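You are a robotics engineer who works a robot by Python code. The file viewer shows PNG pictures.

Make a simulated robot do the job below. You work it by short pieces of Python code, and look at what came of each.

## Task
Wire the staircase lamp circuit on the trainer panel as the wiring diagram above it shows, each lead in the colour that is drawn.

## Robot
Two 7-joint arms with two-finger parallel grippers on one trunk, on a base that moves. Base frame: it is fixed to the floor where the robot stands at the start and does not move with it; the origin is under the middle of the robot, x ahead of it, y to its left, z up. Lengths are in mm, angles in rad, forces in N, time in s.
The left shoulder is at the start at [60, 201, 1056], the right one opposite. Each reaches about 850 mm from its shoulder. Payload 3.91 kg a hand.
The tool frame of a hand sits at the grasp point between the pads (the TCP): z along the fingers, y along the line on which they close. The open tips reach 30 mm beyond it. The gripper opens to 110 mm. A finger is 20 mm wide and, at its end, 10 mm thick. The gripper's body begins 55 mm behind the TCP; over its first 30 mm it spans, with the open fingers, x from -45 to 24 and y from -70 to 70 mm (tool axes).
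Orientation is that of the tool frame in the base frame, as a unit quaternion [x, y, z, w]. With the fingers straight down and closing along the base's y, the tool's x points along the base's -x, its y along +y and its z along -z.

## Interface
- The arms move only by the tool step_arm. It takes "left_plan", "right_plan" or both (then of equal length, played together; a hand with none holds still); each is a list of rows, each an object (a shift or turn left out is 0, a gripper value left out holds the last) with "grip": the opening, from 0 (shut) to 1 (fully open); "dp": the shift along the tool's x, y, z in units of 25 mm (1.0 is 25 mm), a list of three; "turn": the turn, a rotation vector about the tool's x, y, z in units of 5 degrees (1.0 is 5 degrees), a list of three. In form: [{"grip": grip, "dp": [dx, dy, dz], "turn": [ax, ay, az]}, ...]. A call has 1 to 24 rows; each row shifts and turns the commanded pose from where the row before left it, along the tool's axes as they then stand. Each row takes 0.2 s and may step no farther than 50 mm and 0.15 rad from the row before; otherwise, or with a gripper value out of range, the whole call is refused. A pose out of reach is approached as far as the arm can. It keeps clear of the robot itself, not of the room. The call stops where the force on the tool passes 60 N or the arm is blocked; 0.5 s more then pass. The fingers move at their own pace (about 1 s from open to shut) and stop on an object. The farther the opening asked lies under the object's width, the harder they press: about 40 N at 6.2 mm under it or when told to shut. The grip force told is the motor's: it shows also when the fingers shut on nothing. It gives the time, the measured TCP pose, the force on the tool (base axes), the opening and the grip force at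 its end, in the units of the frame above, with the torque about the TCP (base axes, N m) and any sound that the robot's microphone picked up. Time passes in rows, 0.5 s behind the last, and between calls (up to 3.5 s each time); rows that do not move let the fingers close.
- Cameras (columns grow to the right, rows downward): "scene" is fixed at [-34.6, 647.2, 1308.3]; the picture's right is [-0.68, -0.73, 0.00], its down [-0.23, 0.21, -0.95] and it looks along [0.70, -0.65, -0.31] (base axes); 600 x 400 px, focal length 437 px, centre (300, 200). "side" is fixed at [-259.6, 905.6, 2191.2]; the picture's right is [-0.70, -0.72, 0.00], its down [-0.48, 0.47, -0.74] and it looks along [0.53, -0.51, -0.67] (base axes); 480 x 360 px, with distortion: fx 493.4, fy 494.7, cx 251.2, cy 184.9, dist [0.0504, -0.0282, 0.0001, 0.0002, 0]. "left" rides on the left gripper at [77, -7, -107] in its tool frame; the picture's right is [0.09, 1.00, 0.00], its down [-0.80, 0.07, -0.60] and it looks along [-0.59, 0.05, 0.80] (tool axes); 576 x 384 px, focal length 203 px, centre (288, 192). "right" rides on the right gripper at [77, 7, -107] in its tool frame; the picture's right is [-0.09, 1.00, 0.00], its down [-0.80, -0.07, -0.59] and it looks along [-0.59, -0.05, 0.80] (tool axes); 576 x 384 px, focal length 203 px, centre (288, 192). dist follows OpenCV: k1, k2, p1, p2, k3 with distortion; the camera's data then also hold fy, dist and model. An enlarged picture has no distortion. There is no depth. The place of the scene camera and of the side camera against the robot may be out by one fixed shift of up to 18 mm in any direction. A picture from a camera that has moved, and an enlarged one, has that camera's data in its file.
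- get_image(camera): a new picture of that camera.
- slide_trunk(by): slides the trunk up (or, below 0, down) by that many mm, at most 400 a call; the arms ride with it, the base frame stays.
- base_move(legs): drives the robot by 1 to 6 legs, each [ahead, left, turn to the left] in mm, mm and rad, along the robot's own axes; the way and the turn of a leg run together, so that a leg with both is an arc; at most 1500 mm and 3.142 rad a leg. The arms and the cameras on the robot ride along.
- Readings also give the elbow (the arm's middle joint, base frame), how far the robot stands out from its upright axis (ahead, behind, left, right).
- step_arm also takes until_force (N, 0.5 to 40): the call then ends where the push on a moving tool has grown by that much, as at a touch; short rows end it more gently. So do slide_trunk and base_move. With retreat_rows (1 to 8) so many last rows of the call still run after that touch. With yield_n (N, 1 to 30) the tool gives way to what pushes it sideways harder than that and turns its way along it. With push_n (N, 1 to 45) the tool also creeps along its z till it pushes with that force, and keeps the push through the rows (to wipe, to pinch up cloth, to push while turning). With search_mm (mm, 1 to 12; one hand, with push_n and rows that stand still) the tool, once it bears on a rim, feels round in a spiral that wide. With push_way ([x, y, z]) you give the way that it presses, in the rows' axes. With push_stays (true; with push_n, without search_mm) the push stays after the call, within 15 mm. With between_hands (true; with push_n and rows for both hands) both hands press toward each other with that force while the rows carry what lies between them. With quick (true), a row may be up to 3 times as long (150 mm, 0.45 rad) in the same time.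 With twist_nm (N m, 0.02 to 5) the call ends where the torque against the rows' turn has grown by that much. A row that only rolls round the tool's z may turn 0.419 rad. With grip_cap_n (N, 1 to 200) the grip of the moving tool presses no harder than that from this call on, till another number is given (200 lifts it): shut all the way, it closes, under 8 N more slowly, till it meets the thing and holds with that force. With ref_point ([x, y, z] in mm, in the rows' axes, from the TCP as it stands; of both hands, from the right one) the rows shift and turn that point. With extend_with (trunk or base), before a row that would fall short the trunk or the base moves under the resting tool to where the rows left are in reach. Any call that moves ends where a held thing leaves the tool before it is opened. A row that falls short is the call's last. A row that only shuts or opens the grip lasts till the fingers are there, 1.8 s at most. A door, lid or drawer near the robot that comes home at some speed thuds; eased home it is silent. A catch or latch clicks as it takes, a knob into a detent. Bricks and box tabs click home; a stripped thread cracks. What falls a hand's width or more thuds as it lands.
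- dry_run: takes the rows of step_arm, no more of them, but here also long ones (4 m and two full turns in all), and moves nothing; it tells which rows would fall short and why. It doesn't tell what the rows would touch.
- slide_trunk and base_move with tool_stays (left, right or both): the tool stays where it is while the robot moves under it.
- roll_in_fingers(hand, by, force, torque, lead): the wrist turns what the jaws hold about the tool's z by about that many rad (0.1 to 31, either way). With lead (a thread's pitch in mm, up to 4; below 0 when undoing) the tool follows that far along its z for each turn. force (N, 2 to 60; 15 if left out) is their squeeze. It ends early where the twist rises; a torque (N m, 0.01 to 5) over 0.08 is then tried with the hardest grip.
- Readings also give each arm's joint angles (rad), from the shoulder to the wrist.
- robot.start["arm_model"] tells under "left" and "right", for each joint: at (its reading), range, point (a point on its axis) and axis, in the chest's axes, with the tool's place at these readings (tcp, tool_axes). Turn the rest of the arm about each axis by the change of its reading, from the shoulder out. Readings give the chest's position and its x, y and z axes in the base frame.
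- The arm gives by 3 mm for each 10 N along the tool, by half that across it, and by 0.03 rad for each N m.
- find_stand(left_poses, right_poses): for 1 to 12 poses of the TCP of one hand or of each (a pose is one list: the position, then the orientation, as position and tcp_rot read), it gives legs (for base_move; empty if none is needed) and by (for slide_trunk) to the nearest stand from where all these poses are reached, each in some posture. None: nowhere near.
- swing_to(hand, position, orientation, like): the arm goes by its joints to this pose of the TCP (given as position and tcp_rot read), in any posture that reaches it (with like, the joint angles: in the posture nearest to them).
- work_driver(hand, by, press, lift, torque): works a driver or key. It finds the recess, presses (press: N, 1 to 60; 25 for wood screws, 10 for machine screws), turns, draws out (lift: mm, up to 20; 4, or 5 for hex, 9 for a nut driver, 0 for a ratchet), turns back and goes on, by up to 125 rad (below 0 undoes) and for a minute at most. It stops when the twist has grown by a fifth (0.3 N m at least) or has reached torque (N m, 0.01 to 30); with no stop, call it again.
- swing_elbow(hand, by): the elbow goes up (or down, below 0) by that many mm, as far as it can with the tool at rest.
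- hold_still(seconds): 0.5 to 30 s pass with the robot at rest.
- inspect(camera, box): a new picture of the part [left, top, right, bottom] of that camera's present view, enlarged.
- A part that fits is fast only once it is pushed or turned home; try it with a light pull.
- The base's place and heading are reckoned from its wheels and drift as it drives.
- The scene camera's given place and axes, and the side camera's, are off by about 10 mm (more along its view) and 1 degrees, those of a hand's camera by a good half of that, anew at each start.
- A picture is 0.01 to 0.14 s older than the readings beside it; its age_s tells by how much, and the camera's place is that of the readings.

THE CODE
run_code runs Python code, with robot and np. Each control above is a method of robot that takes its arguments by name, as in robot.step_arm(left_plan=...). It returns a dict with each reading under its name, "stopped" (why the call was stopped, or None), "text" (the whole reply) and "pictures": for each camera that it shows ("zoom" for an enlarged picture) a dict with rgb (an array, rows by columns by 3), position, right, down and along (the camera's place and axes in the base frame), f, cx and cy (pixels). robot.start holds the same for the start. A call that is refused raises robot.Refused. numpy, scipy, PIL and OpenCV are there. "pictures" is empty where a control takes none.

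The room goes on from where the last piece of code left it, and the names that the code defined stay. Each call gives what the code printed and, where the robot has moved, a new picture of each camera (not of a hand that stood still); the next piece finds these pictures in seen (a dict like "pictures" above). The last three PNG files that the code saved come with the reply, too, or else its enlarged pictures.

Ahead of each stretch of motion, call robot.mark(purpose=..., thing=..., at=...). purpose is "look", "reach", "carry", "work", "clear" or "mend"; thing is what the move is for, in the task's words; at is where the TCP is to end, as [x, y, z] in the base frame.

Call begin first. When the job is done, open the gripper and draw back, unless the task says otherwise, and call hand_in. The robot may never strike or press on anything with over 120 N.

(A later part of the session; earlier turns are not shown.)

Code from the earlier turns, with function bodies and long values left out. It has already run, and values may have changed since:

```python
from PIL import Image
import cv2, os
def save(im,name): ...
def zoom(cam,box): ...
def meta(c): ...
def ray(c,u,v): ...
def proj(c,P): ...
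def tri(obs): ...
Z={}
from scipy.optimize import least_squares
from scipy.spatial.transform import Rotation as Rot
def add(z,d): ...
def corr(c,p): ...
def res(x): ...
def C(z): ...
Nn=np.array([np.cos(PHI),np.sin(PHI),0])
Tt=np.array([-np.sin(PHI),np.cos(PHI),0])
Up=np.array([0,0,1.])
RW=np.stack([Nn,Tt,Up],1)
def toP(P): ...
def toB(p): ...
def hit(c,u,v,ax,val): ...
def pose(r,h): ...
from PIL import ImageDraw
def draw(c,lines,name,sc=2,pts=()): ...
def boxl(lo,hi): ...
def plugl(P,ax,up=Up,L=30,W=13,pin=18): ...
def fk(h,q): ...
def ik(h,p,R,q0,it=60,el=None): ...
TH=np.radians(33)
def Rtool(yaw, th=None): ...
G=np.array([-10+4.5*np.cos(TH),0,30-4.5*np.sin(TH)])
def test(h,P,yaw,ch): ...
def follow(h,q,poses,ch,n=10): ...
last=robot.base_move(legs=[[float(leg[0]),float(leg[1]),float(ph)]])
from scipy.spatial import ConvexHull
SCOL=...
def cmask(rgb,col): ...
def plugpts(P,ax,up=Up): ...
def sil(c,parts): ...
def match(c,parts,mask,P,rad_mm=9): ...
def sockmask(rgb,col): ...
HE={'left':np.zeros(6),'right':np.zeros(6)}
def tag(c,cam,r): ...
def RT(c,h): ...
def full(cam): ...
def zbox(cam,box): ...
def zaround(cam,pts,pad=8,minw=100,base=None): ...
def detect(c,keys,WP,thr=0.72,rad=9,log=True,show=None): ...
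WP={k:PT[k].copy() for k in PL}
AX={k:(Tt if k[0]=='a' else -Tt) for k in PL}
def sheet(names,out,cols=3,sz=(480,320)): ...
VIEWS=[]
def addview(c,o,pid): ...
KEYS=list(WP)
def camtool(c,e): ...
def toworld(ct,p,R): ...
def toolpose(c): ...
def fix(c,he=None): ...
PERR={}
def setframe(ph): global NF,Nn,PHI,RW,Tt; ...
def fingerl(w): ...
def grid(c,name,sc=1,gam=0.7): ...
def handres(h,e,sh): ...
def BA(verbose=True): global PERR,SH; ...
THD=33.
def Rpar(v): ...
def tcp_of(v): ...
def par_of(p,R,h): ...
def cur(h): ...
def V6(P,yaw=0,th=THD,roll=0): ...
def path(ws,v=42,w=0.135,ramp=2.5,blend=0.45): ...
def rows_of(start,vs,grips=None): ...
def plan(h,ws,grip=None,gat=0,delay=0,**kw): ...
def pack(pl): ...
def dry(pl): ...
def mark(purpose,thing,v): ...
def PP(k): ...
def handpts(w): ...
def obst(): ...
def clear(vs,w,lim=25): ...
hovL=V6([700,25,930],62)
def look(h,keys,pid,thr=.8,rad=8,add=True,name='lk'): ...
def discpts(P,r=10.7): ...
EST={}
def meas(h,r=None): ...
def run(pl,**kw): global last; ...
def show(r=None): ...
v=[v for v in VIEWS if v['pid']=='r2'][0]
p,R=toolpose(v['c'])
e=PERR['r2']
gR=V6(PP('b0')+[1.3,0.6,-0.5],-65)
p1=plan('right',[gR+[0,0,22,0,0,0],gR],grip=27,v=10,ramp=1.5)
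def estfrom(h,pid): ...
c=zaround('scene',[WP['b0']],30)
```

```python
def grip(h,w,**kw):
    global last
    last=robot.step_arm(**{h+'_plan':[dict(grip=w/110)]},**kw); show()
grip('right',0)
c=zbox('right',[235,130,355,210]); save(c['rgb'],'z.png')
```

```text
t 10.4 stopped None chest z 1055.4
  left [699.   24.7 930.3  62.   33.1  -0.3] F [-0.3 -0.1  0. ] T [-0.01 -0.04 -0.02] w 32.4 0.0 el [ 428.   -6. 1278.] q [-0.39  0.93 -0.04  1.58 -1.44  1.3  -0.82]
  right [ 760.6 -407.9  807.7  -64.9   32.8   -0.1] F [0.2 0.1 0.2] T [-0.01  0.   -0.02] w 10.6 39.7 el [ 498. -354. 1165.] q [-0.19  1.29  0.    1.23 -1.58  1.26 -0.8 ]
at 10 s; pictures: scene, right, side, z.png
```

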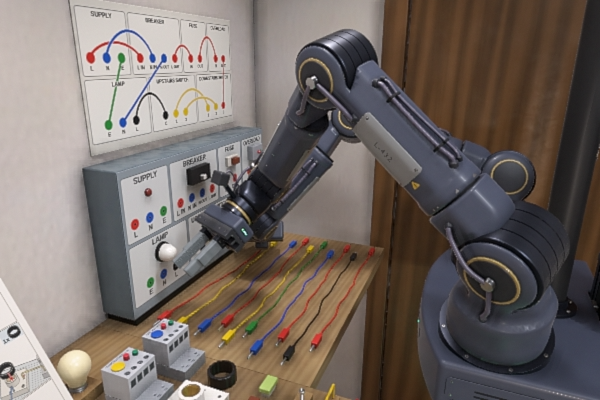

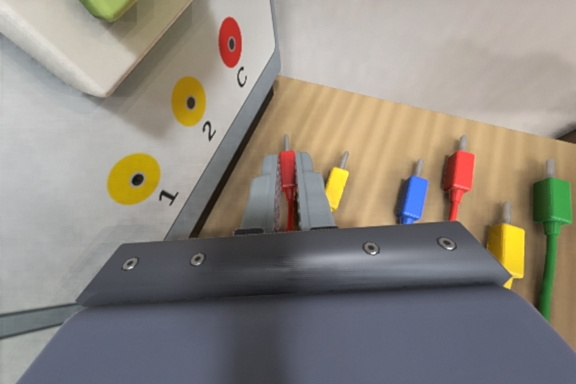

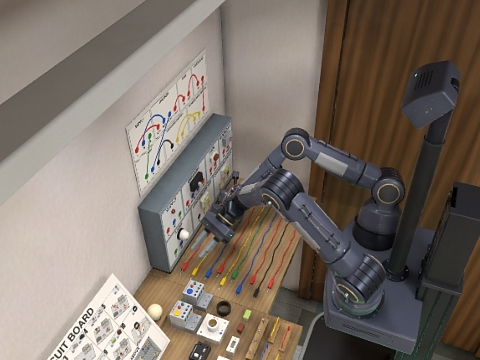

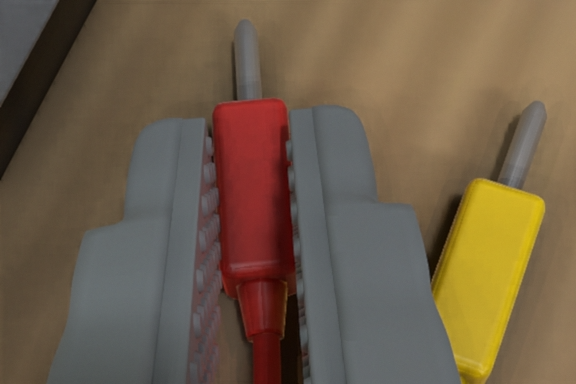

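```python
from scipy.optimize import minimize
DIM=dict(L=30,W=12,Hh=12,r=1.3,pin=18)
def plugpts(P,ax,up=Up,D=None):
    D=D or DIM
    ax=np.array(ax,float)/np.linalg.norm(ax); y=np.cross(up,ax);y/=np.linalg.norm(y);z=np.cross(ax,y);M=np.stack([ax,y,z],1)
    r=D['r']; o=[]
    for s in np.array(np.meshgrid([-1,1],[-1,1],[-1,1])).reshape(3,-1).T:
        c=s*(np.array([D['L'],D['W'],D['Hh']])/2-r)
        for d in [(1,0,0),(0,1,0),(0,0,1),(.7,.7,0),(0,.7,.7),(.7,0,.7),(.58,.58,.58)]: o.append(c+s*np.array(d)*r)
    a=np.linspace(0,2*np.pi,12,endpoint=False)
    rel=np.vstack([np.c_[np.full(12,-D['L']/2),3.6*np.cos(a),3.6*np.sin(a)],np.c_[np.full(12,-D['L']/2-8),2.6*np.cos(a),2.6*np.sin(a)]])
    return [np.array(o)@M.T+P,rel@M.T+P]
def pinpts(P,ax,up=Up):
    ax=np.array(ax,float)/np.linalg.norm(ax); y=np.cross(up,ax);y/=np.linalg.norm(y);z=np.cross(ax,y);M=np.stack([ax,y,z],1)
    a=np.linspace(0,2*np.pi,12,endpoint=False); l=DIM['L']/2; e=l+DIM['pin']
    return np.vstack([np.c_[np.full(12,x),r*np.cos(a),r*np.sin(a)] for x,r in ((l,2),(e-3,2),(e-.8,1.3),(e,.4))])@M.T+P
def outl(c,parts,name,sc=1,gam=.75):
    a=(255*(c['rgb']/255.)**gam).astype(np.uint8); im=Image.fromarray(a); im=im.resize((im.width*sc,im.height*sc),Image.BICUBIC); d=ImageDraw.Draw(im)
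    for p in parts:
        q=proj(c,p)*sc-.5; q=q[ConvexHull(q).vertices]; d.line([tuple(x) for x in np.vstack([q,q[:1]])],fill=(0,255,255))
    im.save(name)
def camest(c):
    h=c['cam']; d=toworld(camtool(c,HE[h]),*meas(h)); d['rgb']=c['rgb']; return d
b=full('right'); names=[]
for k in ('b1','b2','b3','b4','b5'):
    c=zaround('right',[WP[k]+AX[k]*s for s in (-28,38)],8,96,base=b); ce=camest(c)
    outl(ce,plugpts(WP[k],AX[k])+[pinpts(WP[k],AX[k])],'t_%s.png'%k); names.append('t_%s.png'%k)
def held(s=0,hh=0,pit=0,y=0,yw=0):
    ax=np.array([np.sin(TH),0,np.cos(TH)]); up=np.array([np.cos(TH),0,-np.sin(TH)])
    P=G+ax*s+up*hh+np.array([0,y,0]); a=np.radians(pit)
    return P,ax*np.cos(a)+up*np.sin(a)+np.array([0,np.radians(yw),0]),up*np.cos(a)-ax*np.sin(a)
HB={'right':[240,125,342,193],'left':[240,125,342,193]}
c=zbox('right',[238,128,346,200]); ct=camtool(c,HE['right']); ct['rgb']=c['rgb']
outl(ct,plugpts(*held())+[pinpts(*held())],'t_h.png'); names.append('t_h.png')
sheet(names,'sh.png',3,(576,384))
```

```text
at 10 s; pictures: t_b5.png, t_h.png, sh.png
```

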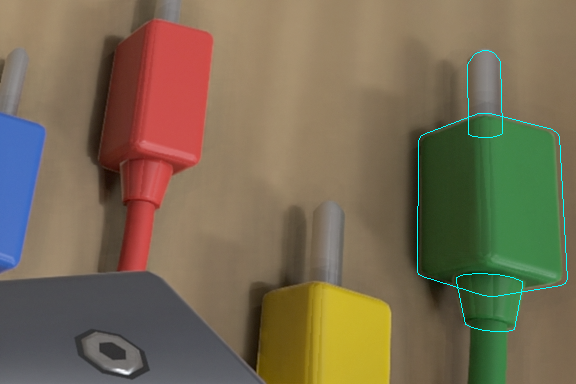

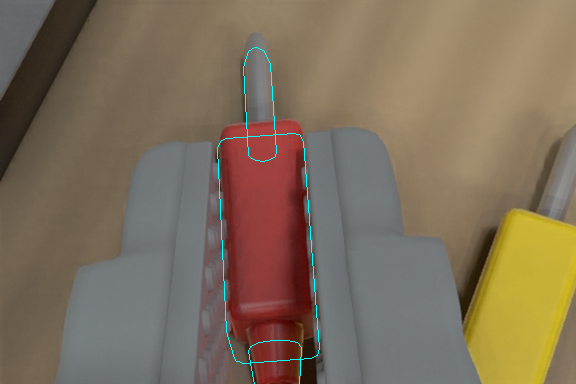

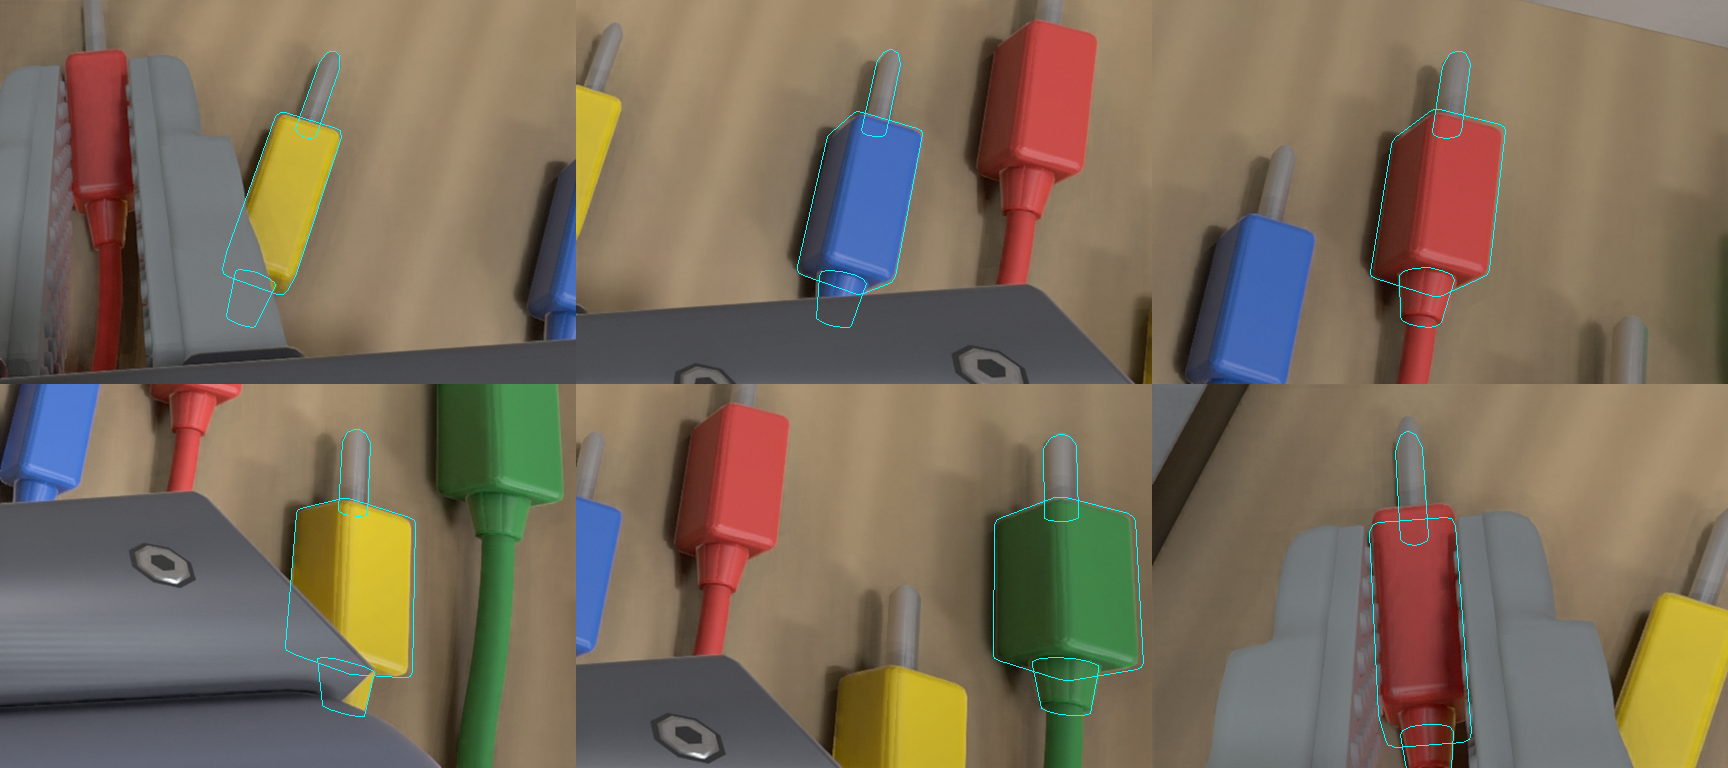

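```python
DIM.update(W=11.3,Hh=11.3,r=1.4)
GH={'right':cur('right')[2]-PP('b0')[2]}
c0=cur('right')
wR=V6([645,-432,890],-14,THD,-10)
pl={'right':plan('right',[c0+[-8,3,45,0,0,0],wR],v=28,w=.11)}
dry(pl); print(clear(pl['right']['vs'],11))
mark('carry','red lead',wR)
run(pl)
```

```text
12 rows: every row is in reach
{'panel': (11.0, 0), 'bench': (7.2, 0)}
t 13.2 stopped None chest z 1056.8
  left [699.   24.3 930.3  62.   33.1  -0.3] F [-0.4 -1.1  0.2] T [ 0.01 -0.01  0.03] w 32.4 0.1 el [ 430.   -5. 1281.] q [-0.39  0.94 -0.04  1.57 -1.44  1.3  -0.82]
  right [ 646.  -433.3  889.9  -13.8   33.3   -9.9] F [ 0.6 -0.5 -0.2] T [ 0.03 -0.01 -0.01] w 10.6 40.2 el [ 389. -453. 1312.] q [-0.09  0.67 -0.1   2.23 -2.54  0.92 -0.66]
at 13 s; pictures: scene, right, side
```

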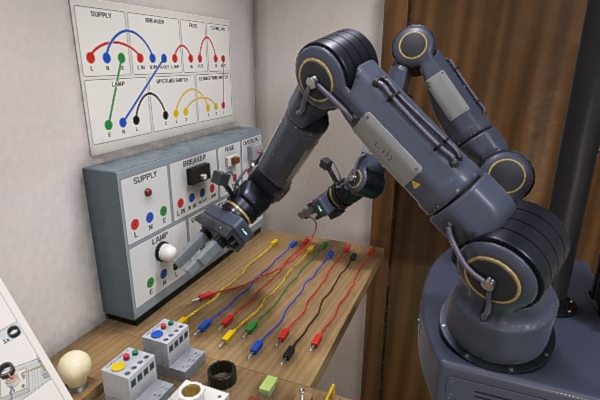

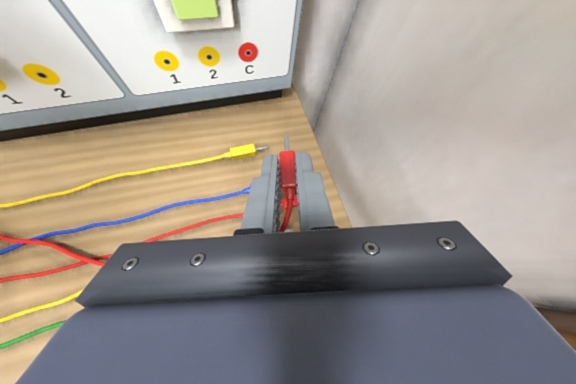

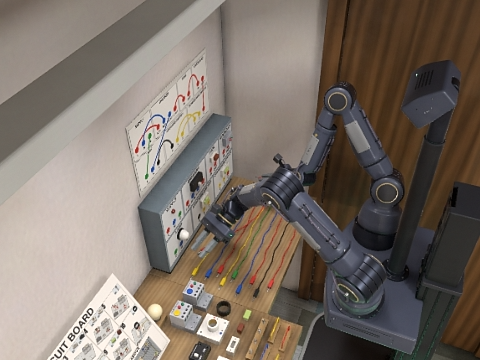

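```python
Z['s']=zbox('scene',[165,265,285,345]); Z['d']=zbox('side',[175,215,275,290]); Z['r']=zbox('scene',[280,175,400,255])
```

```text
at 14 s; pictures: 122_zoom.png, 123_zoom.png, 124_zoom.png
```

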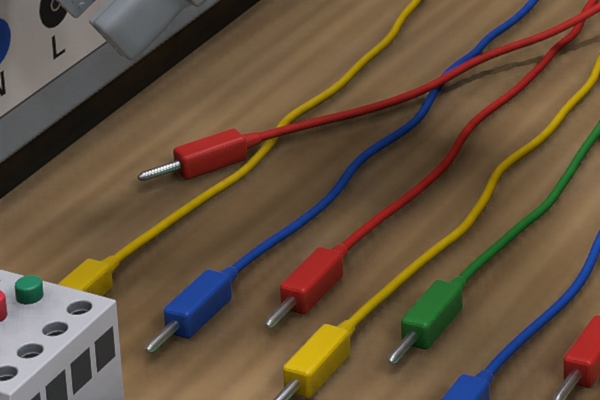

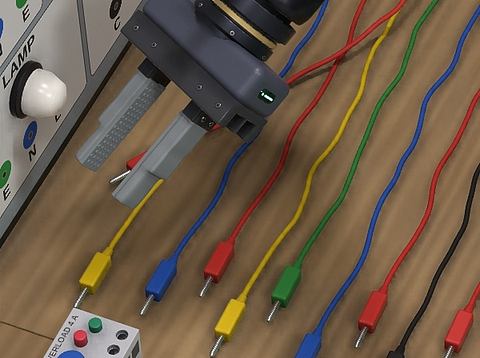

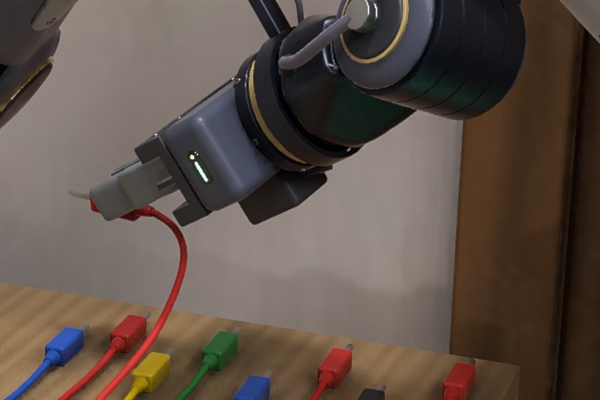

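```python
def axof(yaw,pit=0):
    a,b=np.radians([yaw,pit]); return RW@np.array([np.cos(a)*np.cos(b),np.sin(a)*np.cos(b),np.sin(b)])
def softsil(c,parts,roi):
    x0,y0,x1,y1=roi; m=np.zeros(((y1-y0)*2,(x1-x0)*2),np.uint8)
    for p in parts:
        q=(proj(c,p)-[x0,y0])*2-.5; cv2.fillConvexPoly(m,np.round(q[ConvexHull(q).vertices]*16).astype(np.int32),255,cv2.LINE_AA,4)
    return cv2.resize(m,(x1-x0,y1-y0),interpolation=cv2.INTER_AREA)/255.
def fitplug(cs,col,x0,free=(0,1,3),name='fp.png'):
    # x = n,t,z,yaw,pitch ; cs = corrected cameras with pictures
    ms=[cmask(c['rgb'],col)*1.0 for c in cs]; x0=np.array(x0,float); free=list(free)
    rois=[]
    for c in cs:
        q=proj(c,toB(x0[:3])); sc=c['f']/((toB(x0[:3])-c['position'])@c['along']); r=int(45*sc); Hh,Ww=c['rgb'].shape[:2]
        rois.append((max(0,int(q[0])-r),max(0,int(q[1])-r),min(Ww,int(q[0])+r),min(Hh,int(q[1])+r)))
    def cost(y):
        x=x0.copy(); x[free]+=y*np.array([1,1,1,3,3])[free]; parts=plugpts(toB(x[:3]),axof(x[3],x[4])); tot=0
        for c,m,r in zip(cs,ms,rois):
            s=softsil(c,parts,r); mm=m[r[1]:r[3],r[0]:r[2]]; tot+=(s*(2*mm-1)).sum()/ref[id(c)]
        return -tot/len(cs)
    ref={id(c):softsil(c,plugpts(toB(x0[:3]),axof(x0[3],x0[4])),r).sum() for c,r in zip(cs,rois)}
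    y=np.zeros(len(free))
    for st_ in (3,1):
        s=minimize(cost,y,method='Nelder-Mead',options=dict(initial_simplex=np.vstack([y,y+np.eye(len(y))*st_]),xatol=.03,fatol=1e-4)); y=s.x
    x=x0.copy(); x[free]+=y*np.array([1,1,1,3,3])[free]
    names=[]
    for i,c in enumerate(cs):
        P,a=toB(x[:3]),axof(x[3],x[4]); outl(c,plugpts(P,a)+[pinpts(P,a)],'_%d.png'%i); names.append('_%d.png'%i)
    sheet(names,name,len(cs),(576,384)); print('plug',np.round(x,1),'score',round(-s.fun,2)); return x
ZP=PP('b1')[2]
cs=fix(Z['s']); tip=hit(cs,139,177,2,ZP); bk=hit(cs,263,135,2,ZP); print(tip,bk, tri([(cs,139,177),(fix(Z['d']),111,181)]),toP(tri([(cs,139,177),(fix(Z['d']),111,181)])[0]))
d=(tip-bk)/np.linalg.norm(tip-bk)
xa=fitplug([cs],'red',[*(tip-33*d),np.degrees(np.arctan2(d[1],d[0])),0])
print([np.round(hit(cs,*uv,2,ZP-4)) for uv in [(200,197),(245,170),(272,143),(290,117),(330,95)]])
```

```text
[754.9347 -65.557  806.6554] [ 725.5566 -115.7947  806.6554] (array([717.6877, 245.1354, 805.9218]), [0.5, 0.5]) [755.4311 -67.0143 805.9218]
plug [737.7 -93.9 806.7  59.7   0. ] score 0.9
[array([726., -68., 803.]), array([721., -93., 803.]), array([ 722., -117.,  803.]), array([ 727., -140.,  803.]), array([ 721., -165.,  803.])]
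at 14 s; pictures: _0.png, fp.png
```

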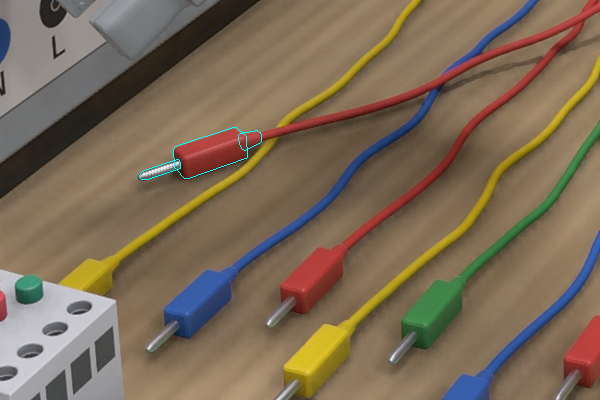

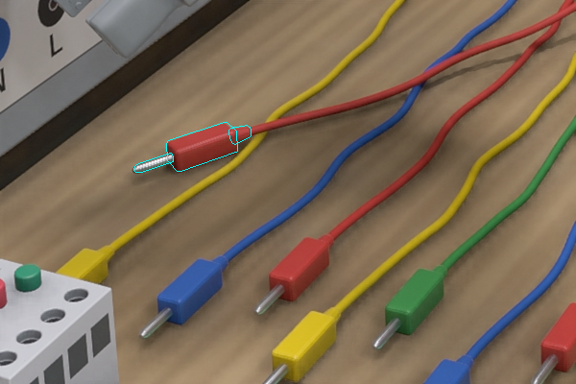

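```python
KEYS=[k for k in KEYS]
gL=V6(xa[:3],xa[3]); preL=gL+[-2,-4,32,0,0,0]
pl={'left':plan('left',[V6([722,-85,885],60),preL],grip=22,v=30)}
dry(pl); print(clear(pl['left']['vs']+[gL],26))
mark('reach','red lead, other plug',gL)
run(pl)
def locate(h,keys,extra=None,rad=6,thr=.85):
    # pose of the hand from its camera, with the reading as a prior
    b=full(h); bf=fix(b); obs=[]
    for k in keys:
        P=WP[k]; q=proj(bf,P)
        if (P-bf['position'])@bf['along']<30 or not(12<q[0]<564 and 12<q[1]<225): continue
        pts=np.vstack(discpts(P,17) if k in SCOL else [P+np.array(d)*24 for d in np.vstack([np.eye(3),-np.eye(3)])])
        c=zaround(h,pts,3,96,base=b); o=detect(c,[k],WP,thr=thr,rad=rad)
        if k in o: obs.append((k,c,o[k][0]))
    p,R=toolpose(b)
    def res(e):
        r=[e[:3]/.9,e[3:]/.002]
        for k,c,uv in obs:
            cf=toworld(camtool(c,HE[h]),p+e[:3],Rot.from_rotvec(e[3:]).as_matrix()@R); dz=(WP[k]-cf['position'])@cf['along']
            r.append((proj(cf,WP[k])-uv)/np.hypot(.5,.25*c['f']/dz))
        return np.concatenate(r)
    s=least_squares(res,np.zeros(6),x_scale=[1,1,1,.002,.002,.002],loss='soft_l1',f_scale=2); e=s.x
    EST[h]=(p+e[:3],Rot.from_rotvec(e[3:]).as_matrix()@R)
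    print('located',h,[o[0] for o in obs],np.round(toP(e[:3]),1),np.round(e[3:]*1000,1),'rms',round(float(np.sqrt(np.mean(s.fun**2))),2),np.round(cur(h),1))
    return b
b=locate('left',list(SCOL)+['a1','a2','a3','a4','a5'])
c=zaround('left',[toB(xa[:3])+axof(xa[3])*s for s in (-28,38)],8,96,base=b)
xa=fitplug([camest(c)],'red',xa)
```

```text
8 rows: every row is in reach
{'bulb': (18.9, 3), 'bench': (1.9, 8)}
t 15.7 stopped None chest z 1054.2
  left [734.7 -97.9 839.9  59.6  32.8   0.4] F [0.2 0.4 0.6] T [-0.02 -0.   -0.02] w 21.8 0.1 el [ 473.  -92. 1179.] q [-0.48  1.35  0.    1.14 -1.39  1.38 -0.84]
  right [ 645.  -432.8  890.1  -14.1   33.4  -10. ] F [ 0.3 -0.3  0.3] T [-0.01 -0.02  0.02] w 10.6 39.8 el [ 386. -451. 1312.] q [-0.1   0.67 -0.1   2.23 -2.54  0.92 -0.66]
located left ['lE', 'lN', 'lL', 'uC', 'a1', 'a2', 'a3', 'a4'] [ 0.3  0.4 -0.7] [-0.1  1.2  0.9] rms 0.49 [735.8 -97.2 838.9  59.6  32.7   0.4]
plug [737.8 -94.1 806.7  58.7   0. ] score 0.98
at 16 s; pictures: scene, left, side, _0.png, fp.png
```

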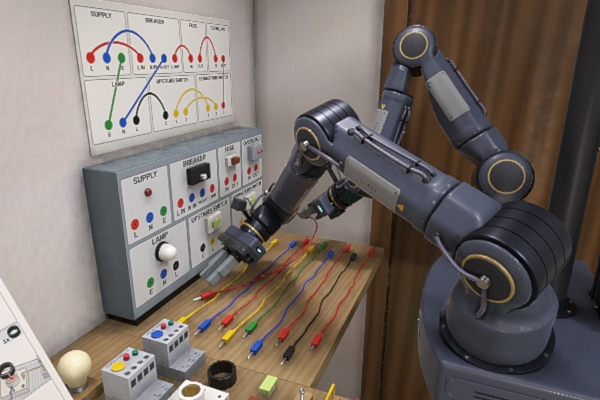

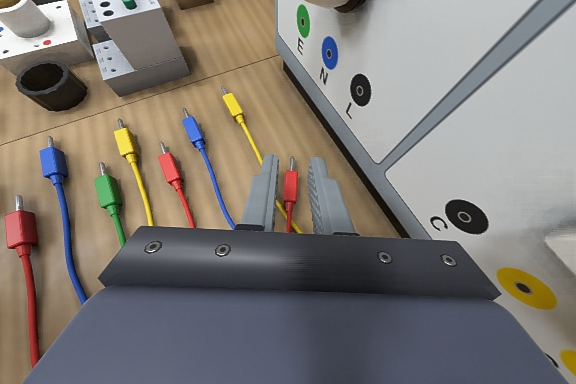

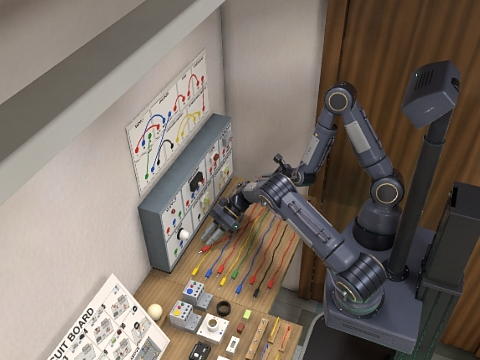

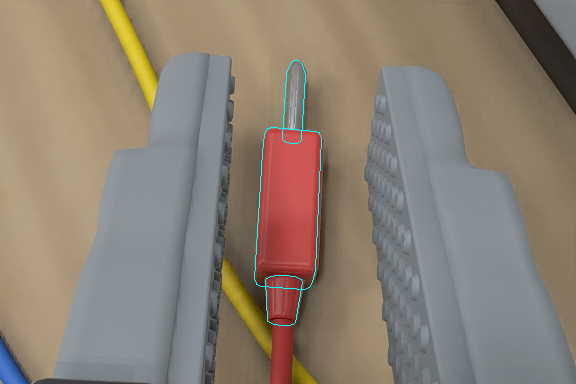

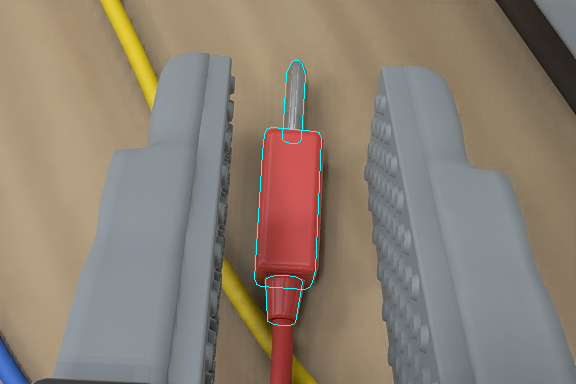

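```python
yw=np.radians(xa[3]); l=np.array([np.sin(yw),-np.cos(yw),0])
gL=V6(xa[:3]+l*3+[0,0,-.5],xa[3])
run({'left':plan('left',[gL+[0,0,14,0,0,0],gL],v=9,ramp=1.5)},until_force=5); print(gL)
if not last['stopped']:
    grip('left',0)
    b=locate('left',list(SCOL)+['a1','a2','a3','a4','a5']); GH['left']=cur('left')[2]-ZP
    c=zbox('left',[238,128,346,200]); ct=camtool(c,HE['left']); ct['rgb']=c['rgb']
    outl(ct,plugpts(*held(0,-GH['left']))+[pinpts(*held(0,-GH['left']))],'t_h.png'); print(GH)
```

```text
t 17.5 stopped None chest z 1054.3
  left [739.5 -94.5 807.1  58.9  32.8  -0.1] F [0.1 1.3 3.4] T [0.14 0.05 0.01] w 22.0 0.1 el [ 478.  -99. 1156.] q [-0.46  1.42 -0.02  1.12 -1.41  1.34 -0.8 ]
  right [ 644.9 -432.7  890.4  -14.3   33.2   -9.9] F [ 0.2 -0.6 -0.7] T [0.01 0.04 0.  ] w 10.6 39.6 el [ 386. -451. 1312.] q [-0.1   0.67 -0.1   2.23 -2.54  0.92 -0.66]
[740.3632 -95.6865 806.1554  58.6638  33.       0.    ]
t 18.3 stopped None chest z 1054.2
  left [739.1 -94.5 807.   59.   32.8  -0.2] F [-2.9  1.4  4.5] T [0.16 0.07 0.04] w 10.3 40.0 el [ 478.  -99. 1154.] q [-0.46  1.42 -0.02  1.12 -1.41  1.34 -0.8 ]
  right [ 645.  -432.6  890.2  -14.    33.3   -9.9] F [-0.6  0.2 -0.4] T [ 0.01 -0.   -0.02] w 10.6 40.4 el [ 387. -451. 1312.] q [-0.09  0.67 -0.1   2.23 -2.54  0.92 -0.66]
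located left ['lL', 'uC', 'a1', 'a2', 'a3', 'a4'] [-0.4 -1.1  0.1] [2.6 0.2 0.4] rms 1.94 [739.6 -94.7 807.1  59.1  32.5  -0.2]
{'right': np.float64(0.08198297429044032), 'left': np.float64(0.45517917053791734)}
at 18 s; pictures: scene, left, side, t_h.png
```

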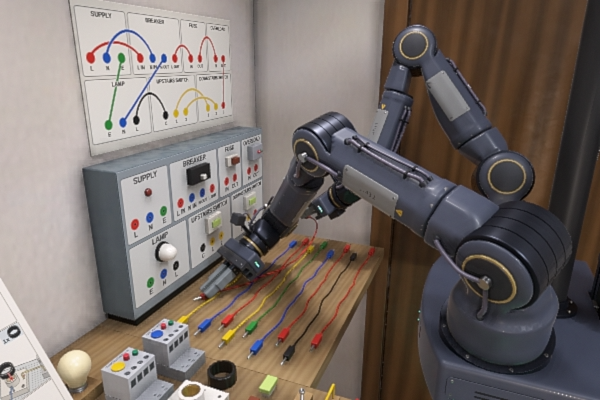

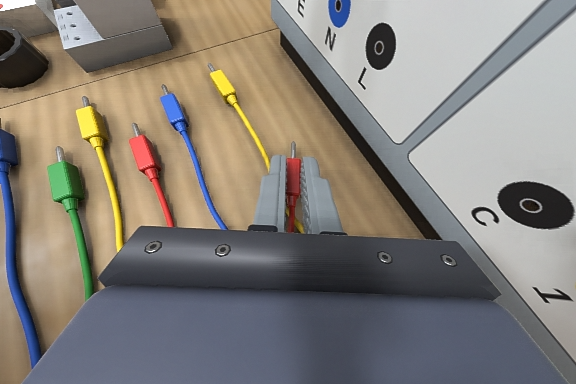

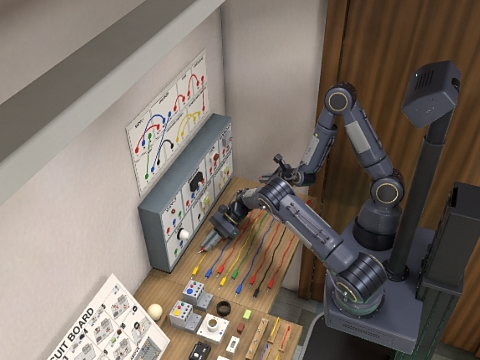

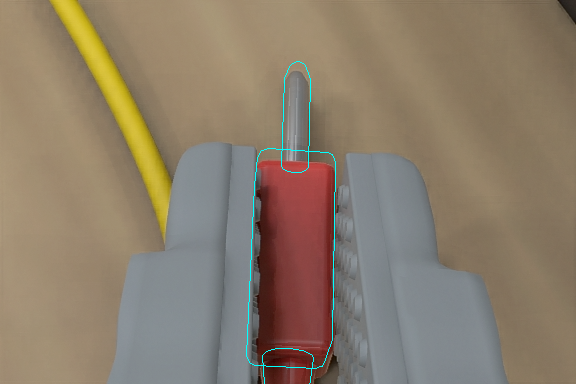

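```python
HP={'right':np.array([2.7,-GH['right'],0,0,0.]),'left':np.array([-1.8,-GH['left'],0,0,0.])}  # s,h,pitch,y,yaw of the plug in the hand
def insert_pose(h,k,gap,roll=0):
    # gap = pin tip before the panel's face (-18 = home)
    P,ax,up=held(*HP[h]); ax=ax/np.linalg.norm(ax); tip=P+ax*33
    v=V6([0,0,0],0,THD+HP[h][2],roll); R=Rpar(v)
    a=R@ax; rv=np.cross(a,Nn); R=Rot.from_rotvec(rv).as_matrix()@R
    return par_of(WP[k]-Nn*gap-R@tip,R,h)
iR=insert_pose('right','dC',9,-15); wL=V6([690,-135,960],12,THD,-5)
cL=cur('left')
pl={'right':plan('right',[iR+[-30,0,0,0,0,0],iR],v=22,delay=2),'left':plan('left',[cL+[-3,-3,45,0,0,0],wL],v=28,w=.11)}
dry(pl); print(clear(pl['right']['vs'],11),clear(pl['left']['vs'],11))
mark('carry','red lead to downstairs switch C',insert_pose('right','dC',-18,-15))
run(pl)
b=locate('right',list(SCOL))
Z['h']=zbox('right',[234,116,354,196]); Z['s']=zaround('scene',[WP['dC']-Nn*30],20)
```

```text
11 rows: every row is in reach
{} {'bench': (7.9, 0)}
t 20.8 stopped None chest z 1053.7
  left [ 690.8 -134.8  960.    11.6   33.4   -5.2] F [ 0.3 -0.3 -0.2] T [-0.01  0.04 -0.02] w 10.3 39.7 el [ 378.    6. 1329.] q [-0.5   0.74  0.03  1.93 -1.97  0.84 -0.8 ]
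  right [ 753.5 -437.   874.3    0.1   32.9  -15. ] F [-0.1  0.3 -0.1] T [-0.    0.02 -0.02] w 10.6 39.9 el [ 423. -466. 1275.] q [ 0.01  0.8  -0.12  1.87 -2.81  0.63 -0.77]
located right ['d1', 'd2', 'dC'] [ 0.5 -0.6  0.8] [ 0.1 -0.3 -0.2] rms 0.4 [ 754.2 -436.5  874.5   -0.    32.9  -14.9]
at 21 s; pictures: scene, right, left, side, 156_zoom.png, 157_zoom.png, 159_zoom.png
```

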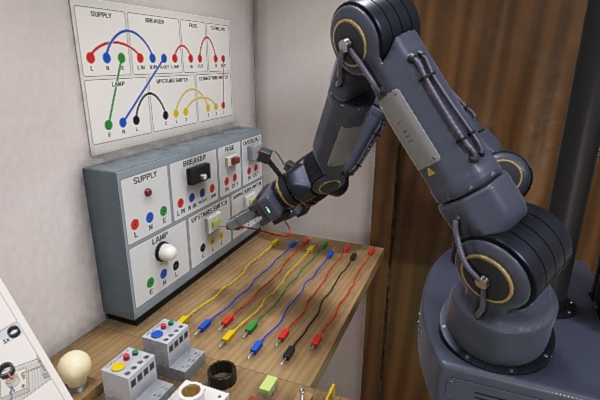

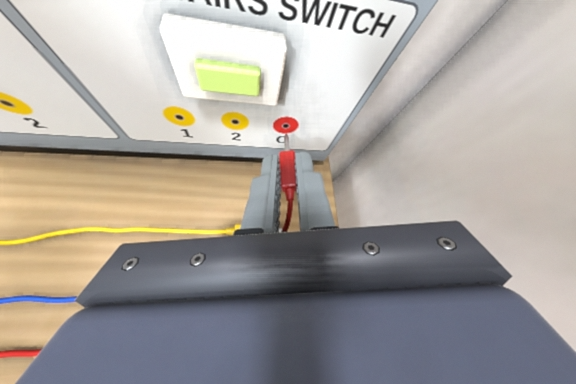

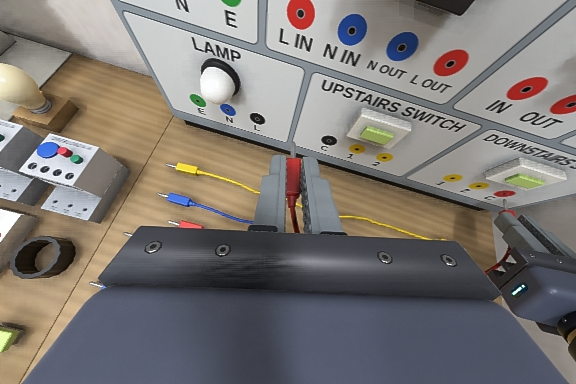

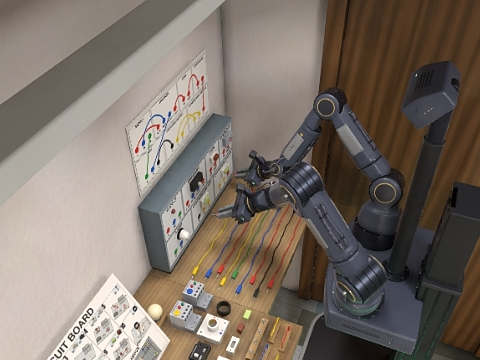

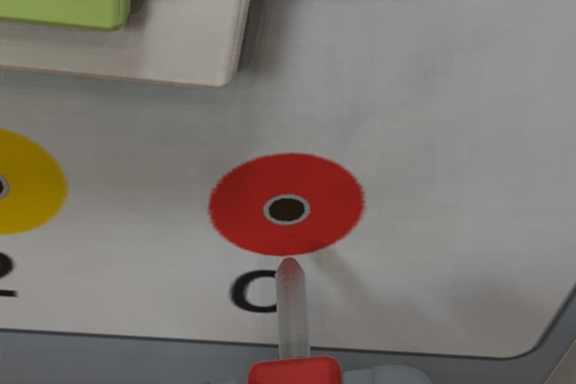

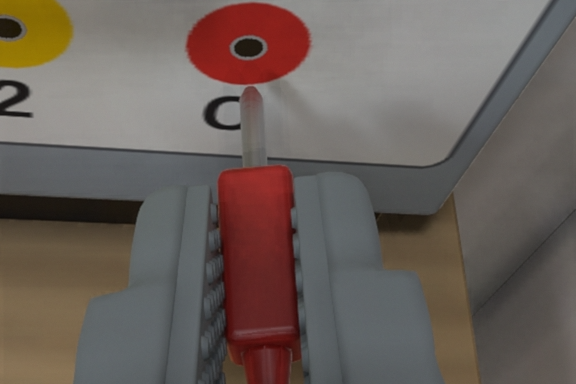

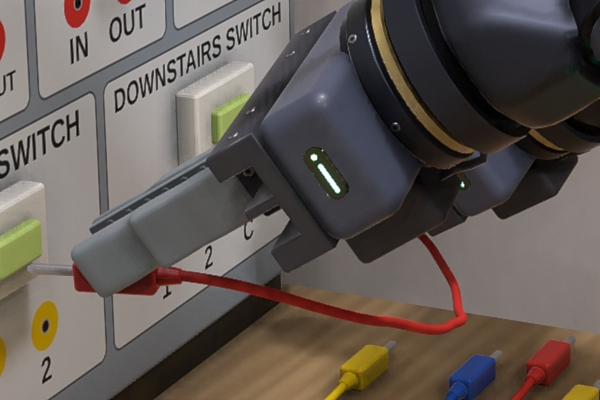

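```python
def heldw(h,hp=None):
    P,ax,up=held(*(HP[h] if hp is None else hp)); p,R=meas(h); return p+R@P,R@ax/np.linalg.norm(ax),R@up
def grad(c):
    a=cv2.GaussianBlur(np.sqrt(c['rgb'].astype(np.float32))*16,(0,0),1.3)
    return cv2.Sobel(a,cv2.CV_32F,1,0)/8,cv2.Sobel(a,cv2.CV_32F,0,1)/8
from scipy.ndimage import map_coordinates
def edgescore(g,q,nrm):
    gx=np.stack([map_coordinates(g[0][...,i],[q[:,1]-.5,q[:,0]-.5],order=1,mode='nearest') for i in range(3)],1)
    gy=np.stack([map_coordinates(g[1][...,i],[q[:,1]-.5,q[:,0]-.5],order=1,mode='nearest') for i in range(3)],1)
    m=np.linalg.norm(gx*nrm[:,:1]+gy*nrm[:,1:],axis=1); return np.tanh(m/12)
def contours(c,P,ax,up,own):
    # groups of (points, normals, weight) on the plug's outline
    y=np.cross(up,ax); out=[]
    d=P+ax*24-c['position']; d/=np.linalg.norm(d); side=np.cross(ax,d); side/=np.linalg.norm(side)
    def seg(A,B,w,n=8):
        q=proj(c,np.linspace(A,B,n)); t=q[-1]-q[0]; t/=np.linalg.norm(t); out.append((q,np.tile([-t[1],t[0]],(n,1)),w))
    for s in (-1,1): seg(P+ax*20+s*2*side,P+ax*29.5+s*2*side,1)
    # rounded tip
    fw=ax-d*(ax@d); fw/=np.linalg.norm(fw); a=np.radians([-50,-25,0,25,50]); c0=P+ax*31.3
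    q=proj(c,c0+1.7*(np.outer(np.cos(a),fw)+np.outer(np.sin(a),side))); n=q-proj(c,c0); out.append((q,n/np.linalg.norm(n,axis=1)[:,None],1.5))
    if own:
        seg(P+ax*14.6+up*5.25-y*4,P+ax*14.6+up*5.25+y*4,1.5)
        for s in (-1,1):
            seg(P-ax*14.6-up*5.25+s*y*3.8,P-ax*14.6-up*5.25+s*y*4.8,.5,3)
            seg(P+ax*8+up*4.6+s*y*5.55,P+ax*13+up*4.6+s*y*5.55,.3,4)
    for s in (-1,1): seg(P-ax*18+s*3.2*side,P-ax*22.5+s*2.65*side,.4,5)
    return out
def fitheld(h,col,views,name='fh.png',wide=True):
    # views: (camera, own?)
    gs=[grad(c) for c,_ in views]; x0=HP[h].copy(); sg=np.array([6,1.5,5,.6,2])
    pri=np.array([0,-GH[h],0,0,0])
    def cost(x):
        P,ax,up=heldw(h,x); t=0
        for (c,own),g in zip(views,gs):
            for q,n,w in contours(c,P,ax,up,own): t+=w*edgescore(g,q,n).mean()
        return -t+0.12*(((x-pri)/sg)**2).sum()
    best=None
    cand=sorted([(cost(x0+[s,0,p,0,0]),s,p) for s in np.arange(-6,6.1,.5) for p in (-4,-2,0,2,4)])[:4]
    for _,s,p in cand:
        x=x0+[s,0,p,0,0]; r=minimize(cost,x,method='Nelder-Mead',options=dict(initial_simplex=np.vstack([x,x+np.diag([.6,.6,1.5,.3,.8])]),xatol=.03,fatol=1e-3))
        if best is None or r.fun<best.fun: best=r
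    HP[h]=best.x; P,ax,up=heldw(h); names=[]
    for i,(c,_) in enumerate(views): outl(c,plugpts(P,ax,up)+[pinpts(P,ax,up)],'_%d.png'%i); names.append('_%d.png'%i)
    sheet(names,name,len(names),(576,384))
    print(h,'held',np.round(best.x,1),'score',round(-best.fun,2),'tip',np.round(toP(P+33*ax),1),'axis',np.round(toP(ax),3))
def ownview(h): return camest(zbox(h,[231,128,351,208]))
def sideview(h,cam,base=None):
    P,ax,up=heldw(h); c=zaround(cam,[P+ax*42,P-ax*30],6,{'scene':100,'side':80}.get(cam,96),base=base)
    return camest(c) if cam in HE else fix(c)
bl=locate('left',list(SCOL))
vR=[(ownview('right'),True),(sideview('right','left'),False)]; vL=[(ownview('left'),True),(sideview('left','scene'),False)]
fitheld('right','red',vR,'fhR.png'); fitheld('left','red',vL,'fhL.png'); print(PP('dC'))
sheet(['fhR.png','fhL.png'],'sh.png',1,(1152,384))
def clean(keep):
    import glob
    for f in glob.glob('*.png'):
        if f not in keep and not f.endswith('_zoom.png'): os.remove(f)
clean(['sh.png'])
```

```text
located left ['lE', 'lN', 'lL', 'uC', 'u1', 'u2', 'bLI', 'bNI', 'bNO', 'bLO', 'fI', 'd1', 'd2', 'dC'] [-0.4  0.8 -0.1] [-1.  -1.7  1. ] rms 0.39 [ 691.1 -134.2  959.6   11.5   33.3   -5.4]
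right held [ 3.  -0.3 -0.4  0.1  0.2] score 7.4 tip [ 790.2 -436.9  874.1] axis [ 1.    -0.005 -0.005]
left held [-1.3 -1.  -0.5  0.  -0.7] score 7.96 tip [ 722.2 -127.6  958.1] axis [ 0.977  0.211 -0.015]
[ 798.252  -436.8469  875.0812]
at 21 s; pictures: sh.png
```

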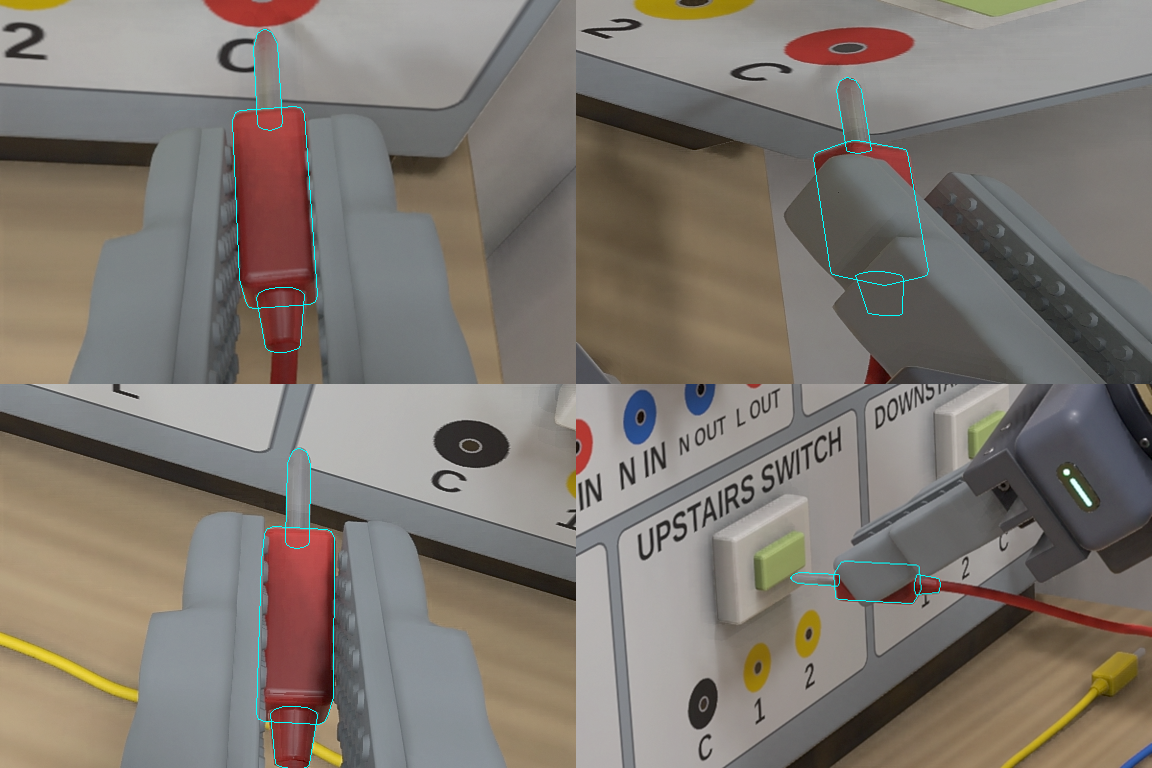

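```python
def tipof(h):
    P,ax,up=heldw(h); return toP(P+33*ax)
def advance(h,k,g0,g1,roll,step=3.,**kw):
    vs=[insert_pose(h,k,g,roll) for g in np.linspace(g0,g1,int(np.ceil(abs(g0-g1)/step))+1)]
    r=run({h:dict(vs=vs,rows=rows_of(meas(h),vs))},**kw); print('  tip-socket',np.round(tipof(h)-PP(k),1)); return r
mark('work','red lead into downstairs switch C',insert_pose('right','dC',-18,-15))
r=advance('right','dC',4,-10,-15,until_force=7)
Z['h']=ownview('right'); Z['s']=sideview('right','left',bl)
```

```text
t 22.5 stopped None chest z 1053.7
  left [ 690.9 -134.7  959.8   11.7   33.6   -5.3] F [ 0.5 -0.6 -0.1] T [ 0.01 -0.    0.03] w 10.3 40.2 el [ 378.    6. 1329.] q [-0.5   0.74  0.03  1.93 -1.97  0.84 -0.8 ]
  right [ 770.9 -437.1  876.2    0.2   32.7  -15.2] F [-2.4  1.   1.1] T [0.02 0.01 0.01] w 10.6 40.1 el [ 426. -459. 1269.] q [ 0.    0.82 -0.12  1.81 -2.8   0.6  -0.79]
  tip-socket [ 8.6 -0.5  0.8]
at 23 s; pictures: scene, right, side, 183_zoom.png, 184_zoom.png
```

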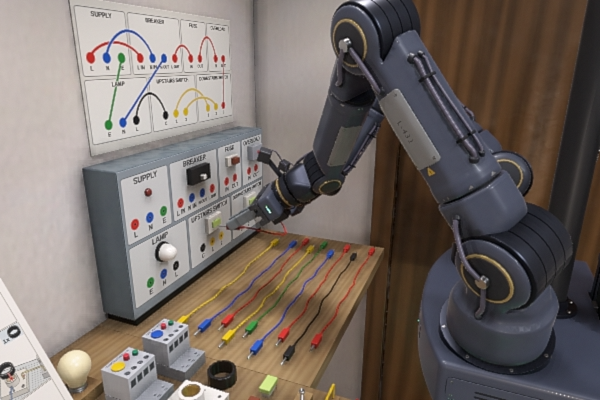

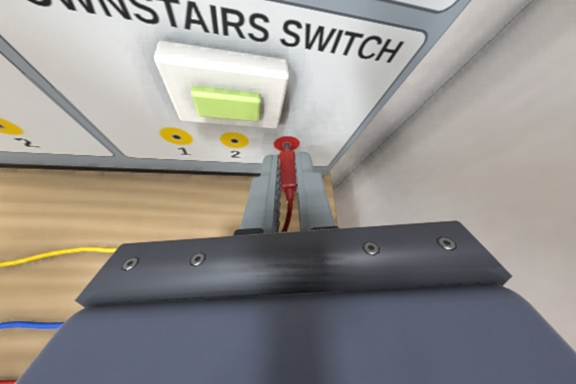

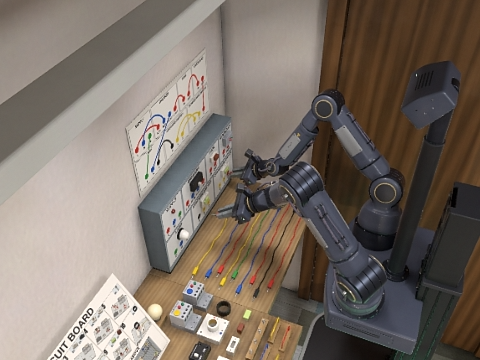

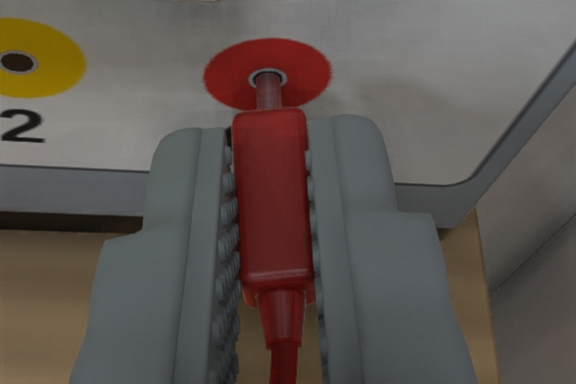

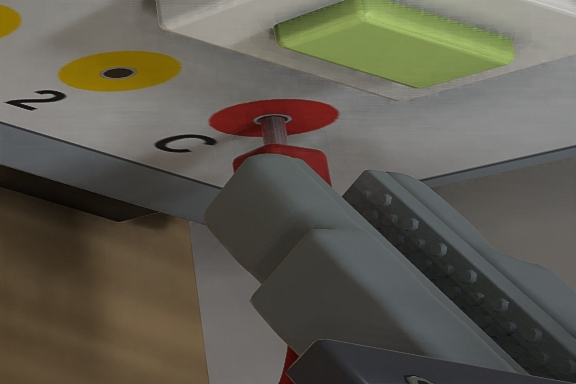

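```python
r=advance('right','dC',-12,-23,-15,step=2.5,until_force=16)
print(r['text'][-300:])
Z['h']=ownview('right'); Z['s']=sideview('right','left',bl)
```

```text
t 24.0 stopped None chest z 1055.2
  left [ 690.8 -134.9  960.5   11.5   33.5   -5.3] F [0.4 0.8 0.4] T [-0.03  0.01  0.  ] w 10.3 40.3 el [ 378.    6. 1329.] q [-0.5   0.74  0.03  1.92 -1.97  0.83 -0.8 ]
  right [ 780.  -437.7  875.6    0.    33.1  -15.1] F [-14.1  -0.1   2.2] T [ 0.01  0.14 -0.02] w 10.6 40.1 el [ 427. -453. 1268.] q [-0.    0.84 -0.13  1.77 -2.77  0.56 -0.8 ]
   ['heard: snap']
  tip-socket [17.8 -1.2  0. ]
ool's z of: [5.585, -2.269]
trunk travel left (down, up): [-500.0, 90.0]
robot x, y, heading: [182.0, -113.2, 0.418]
stands out: [672.0, 287.0, 296.0, 340.0]
chest position: [181.7, -113.8, 1055.2]
chest axes: [[0.9149, 0.4038, -0.0006], [-0.4038, 0.9149, 0.0004], [0.0007, -0.0001, 1.0]]
heard: snap
at 24 s; pictures: scene, right, side, 187_zoom.png, 188_zoom.png
```

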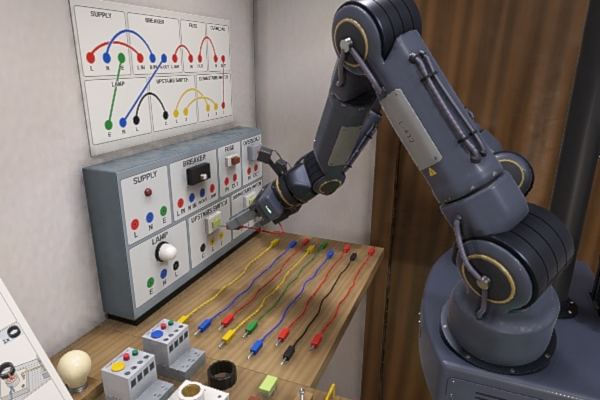

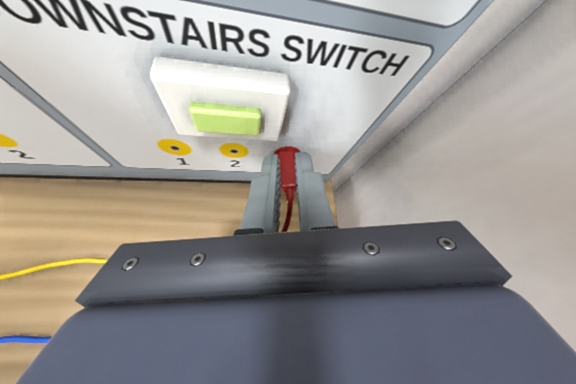

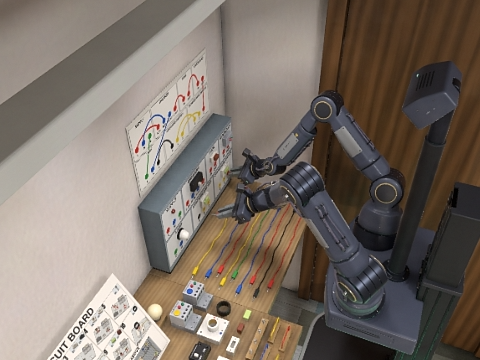

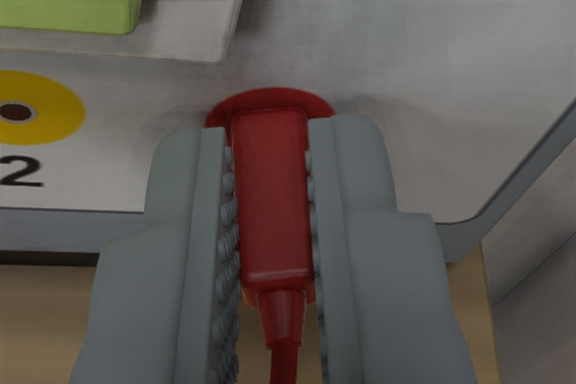

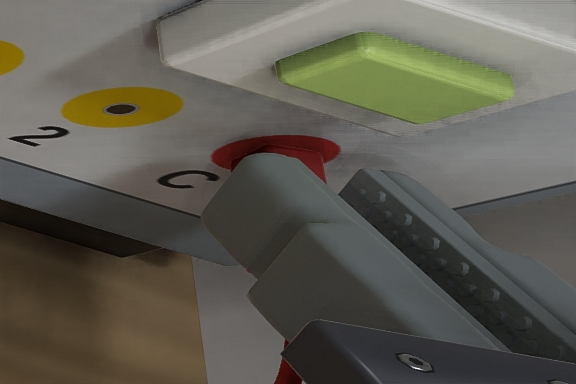

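```python
def shift(h,d,n=1,extra=0,**kw):
    global last
    p,R=meas(h); rows=[dict(dp=(R.T@toB(d)/25/n).tolist())]*n+[dict(dp=[0,0,0])]*extra
    last=robot.step_arm(**{h+'_plan':rows},**kw); EST.pop(h,None); show()
shift('right',[-1.3,0,0]); print(tipof('right')-PP('dC'))
```

```text
t 24.7 stopped None chest z 1055.2
  left [ 690.6 -134.1  960.    11.7   33.6   -5.3] F [ 0.1 -0.   0.2] T [-0.01  0.01  0.04] w 10.3 40.0 el [ 381.    2. 1325.] q [-0.5   0.74  0.03  1.92 -1.97  0.83 -0.8 ]
  right [ 780.  -437.7  875.6    0.    33.1  -15.1] F [-12.3  -1.    2.5] T [-0.01  0.12 -0.07] w 10.6 40.1 el [ 427. -453. 1268.] q [-0.    0.84 -0.13  1.77 -2.77  0.56 -0.8 ]
[17.7514 -1.2275  0.019 ]
at 25 s; pictures: scene, side
```

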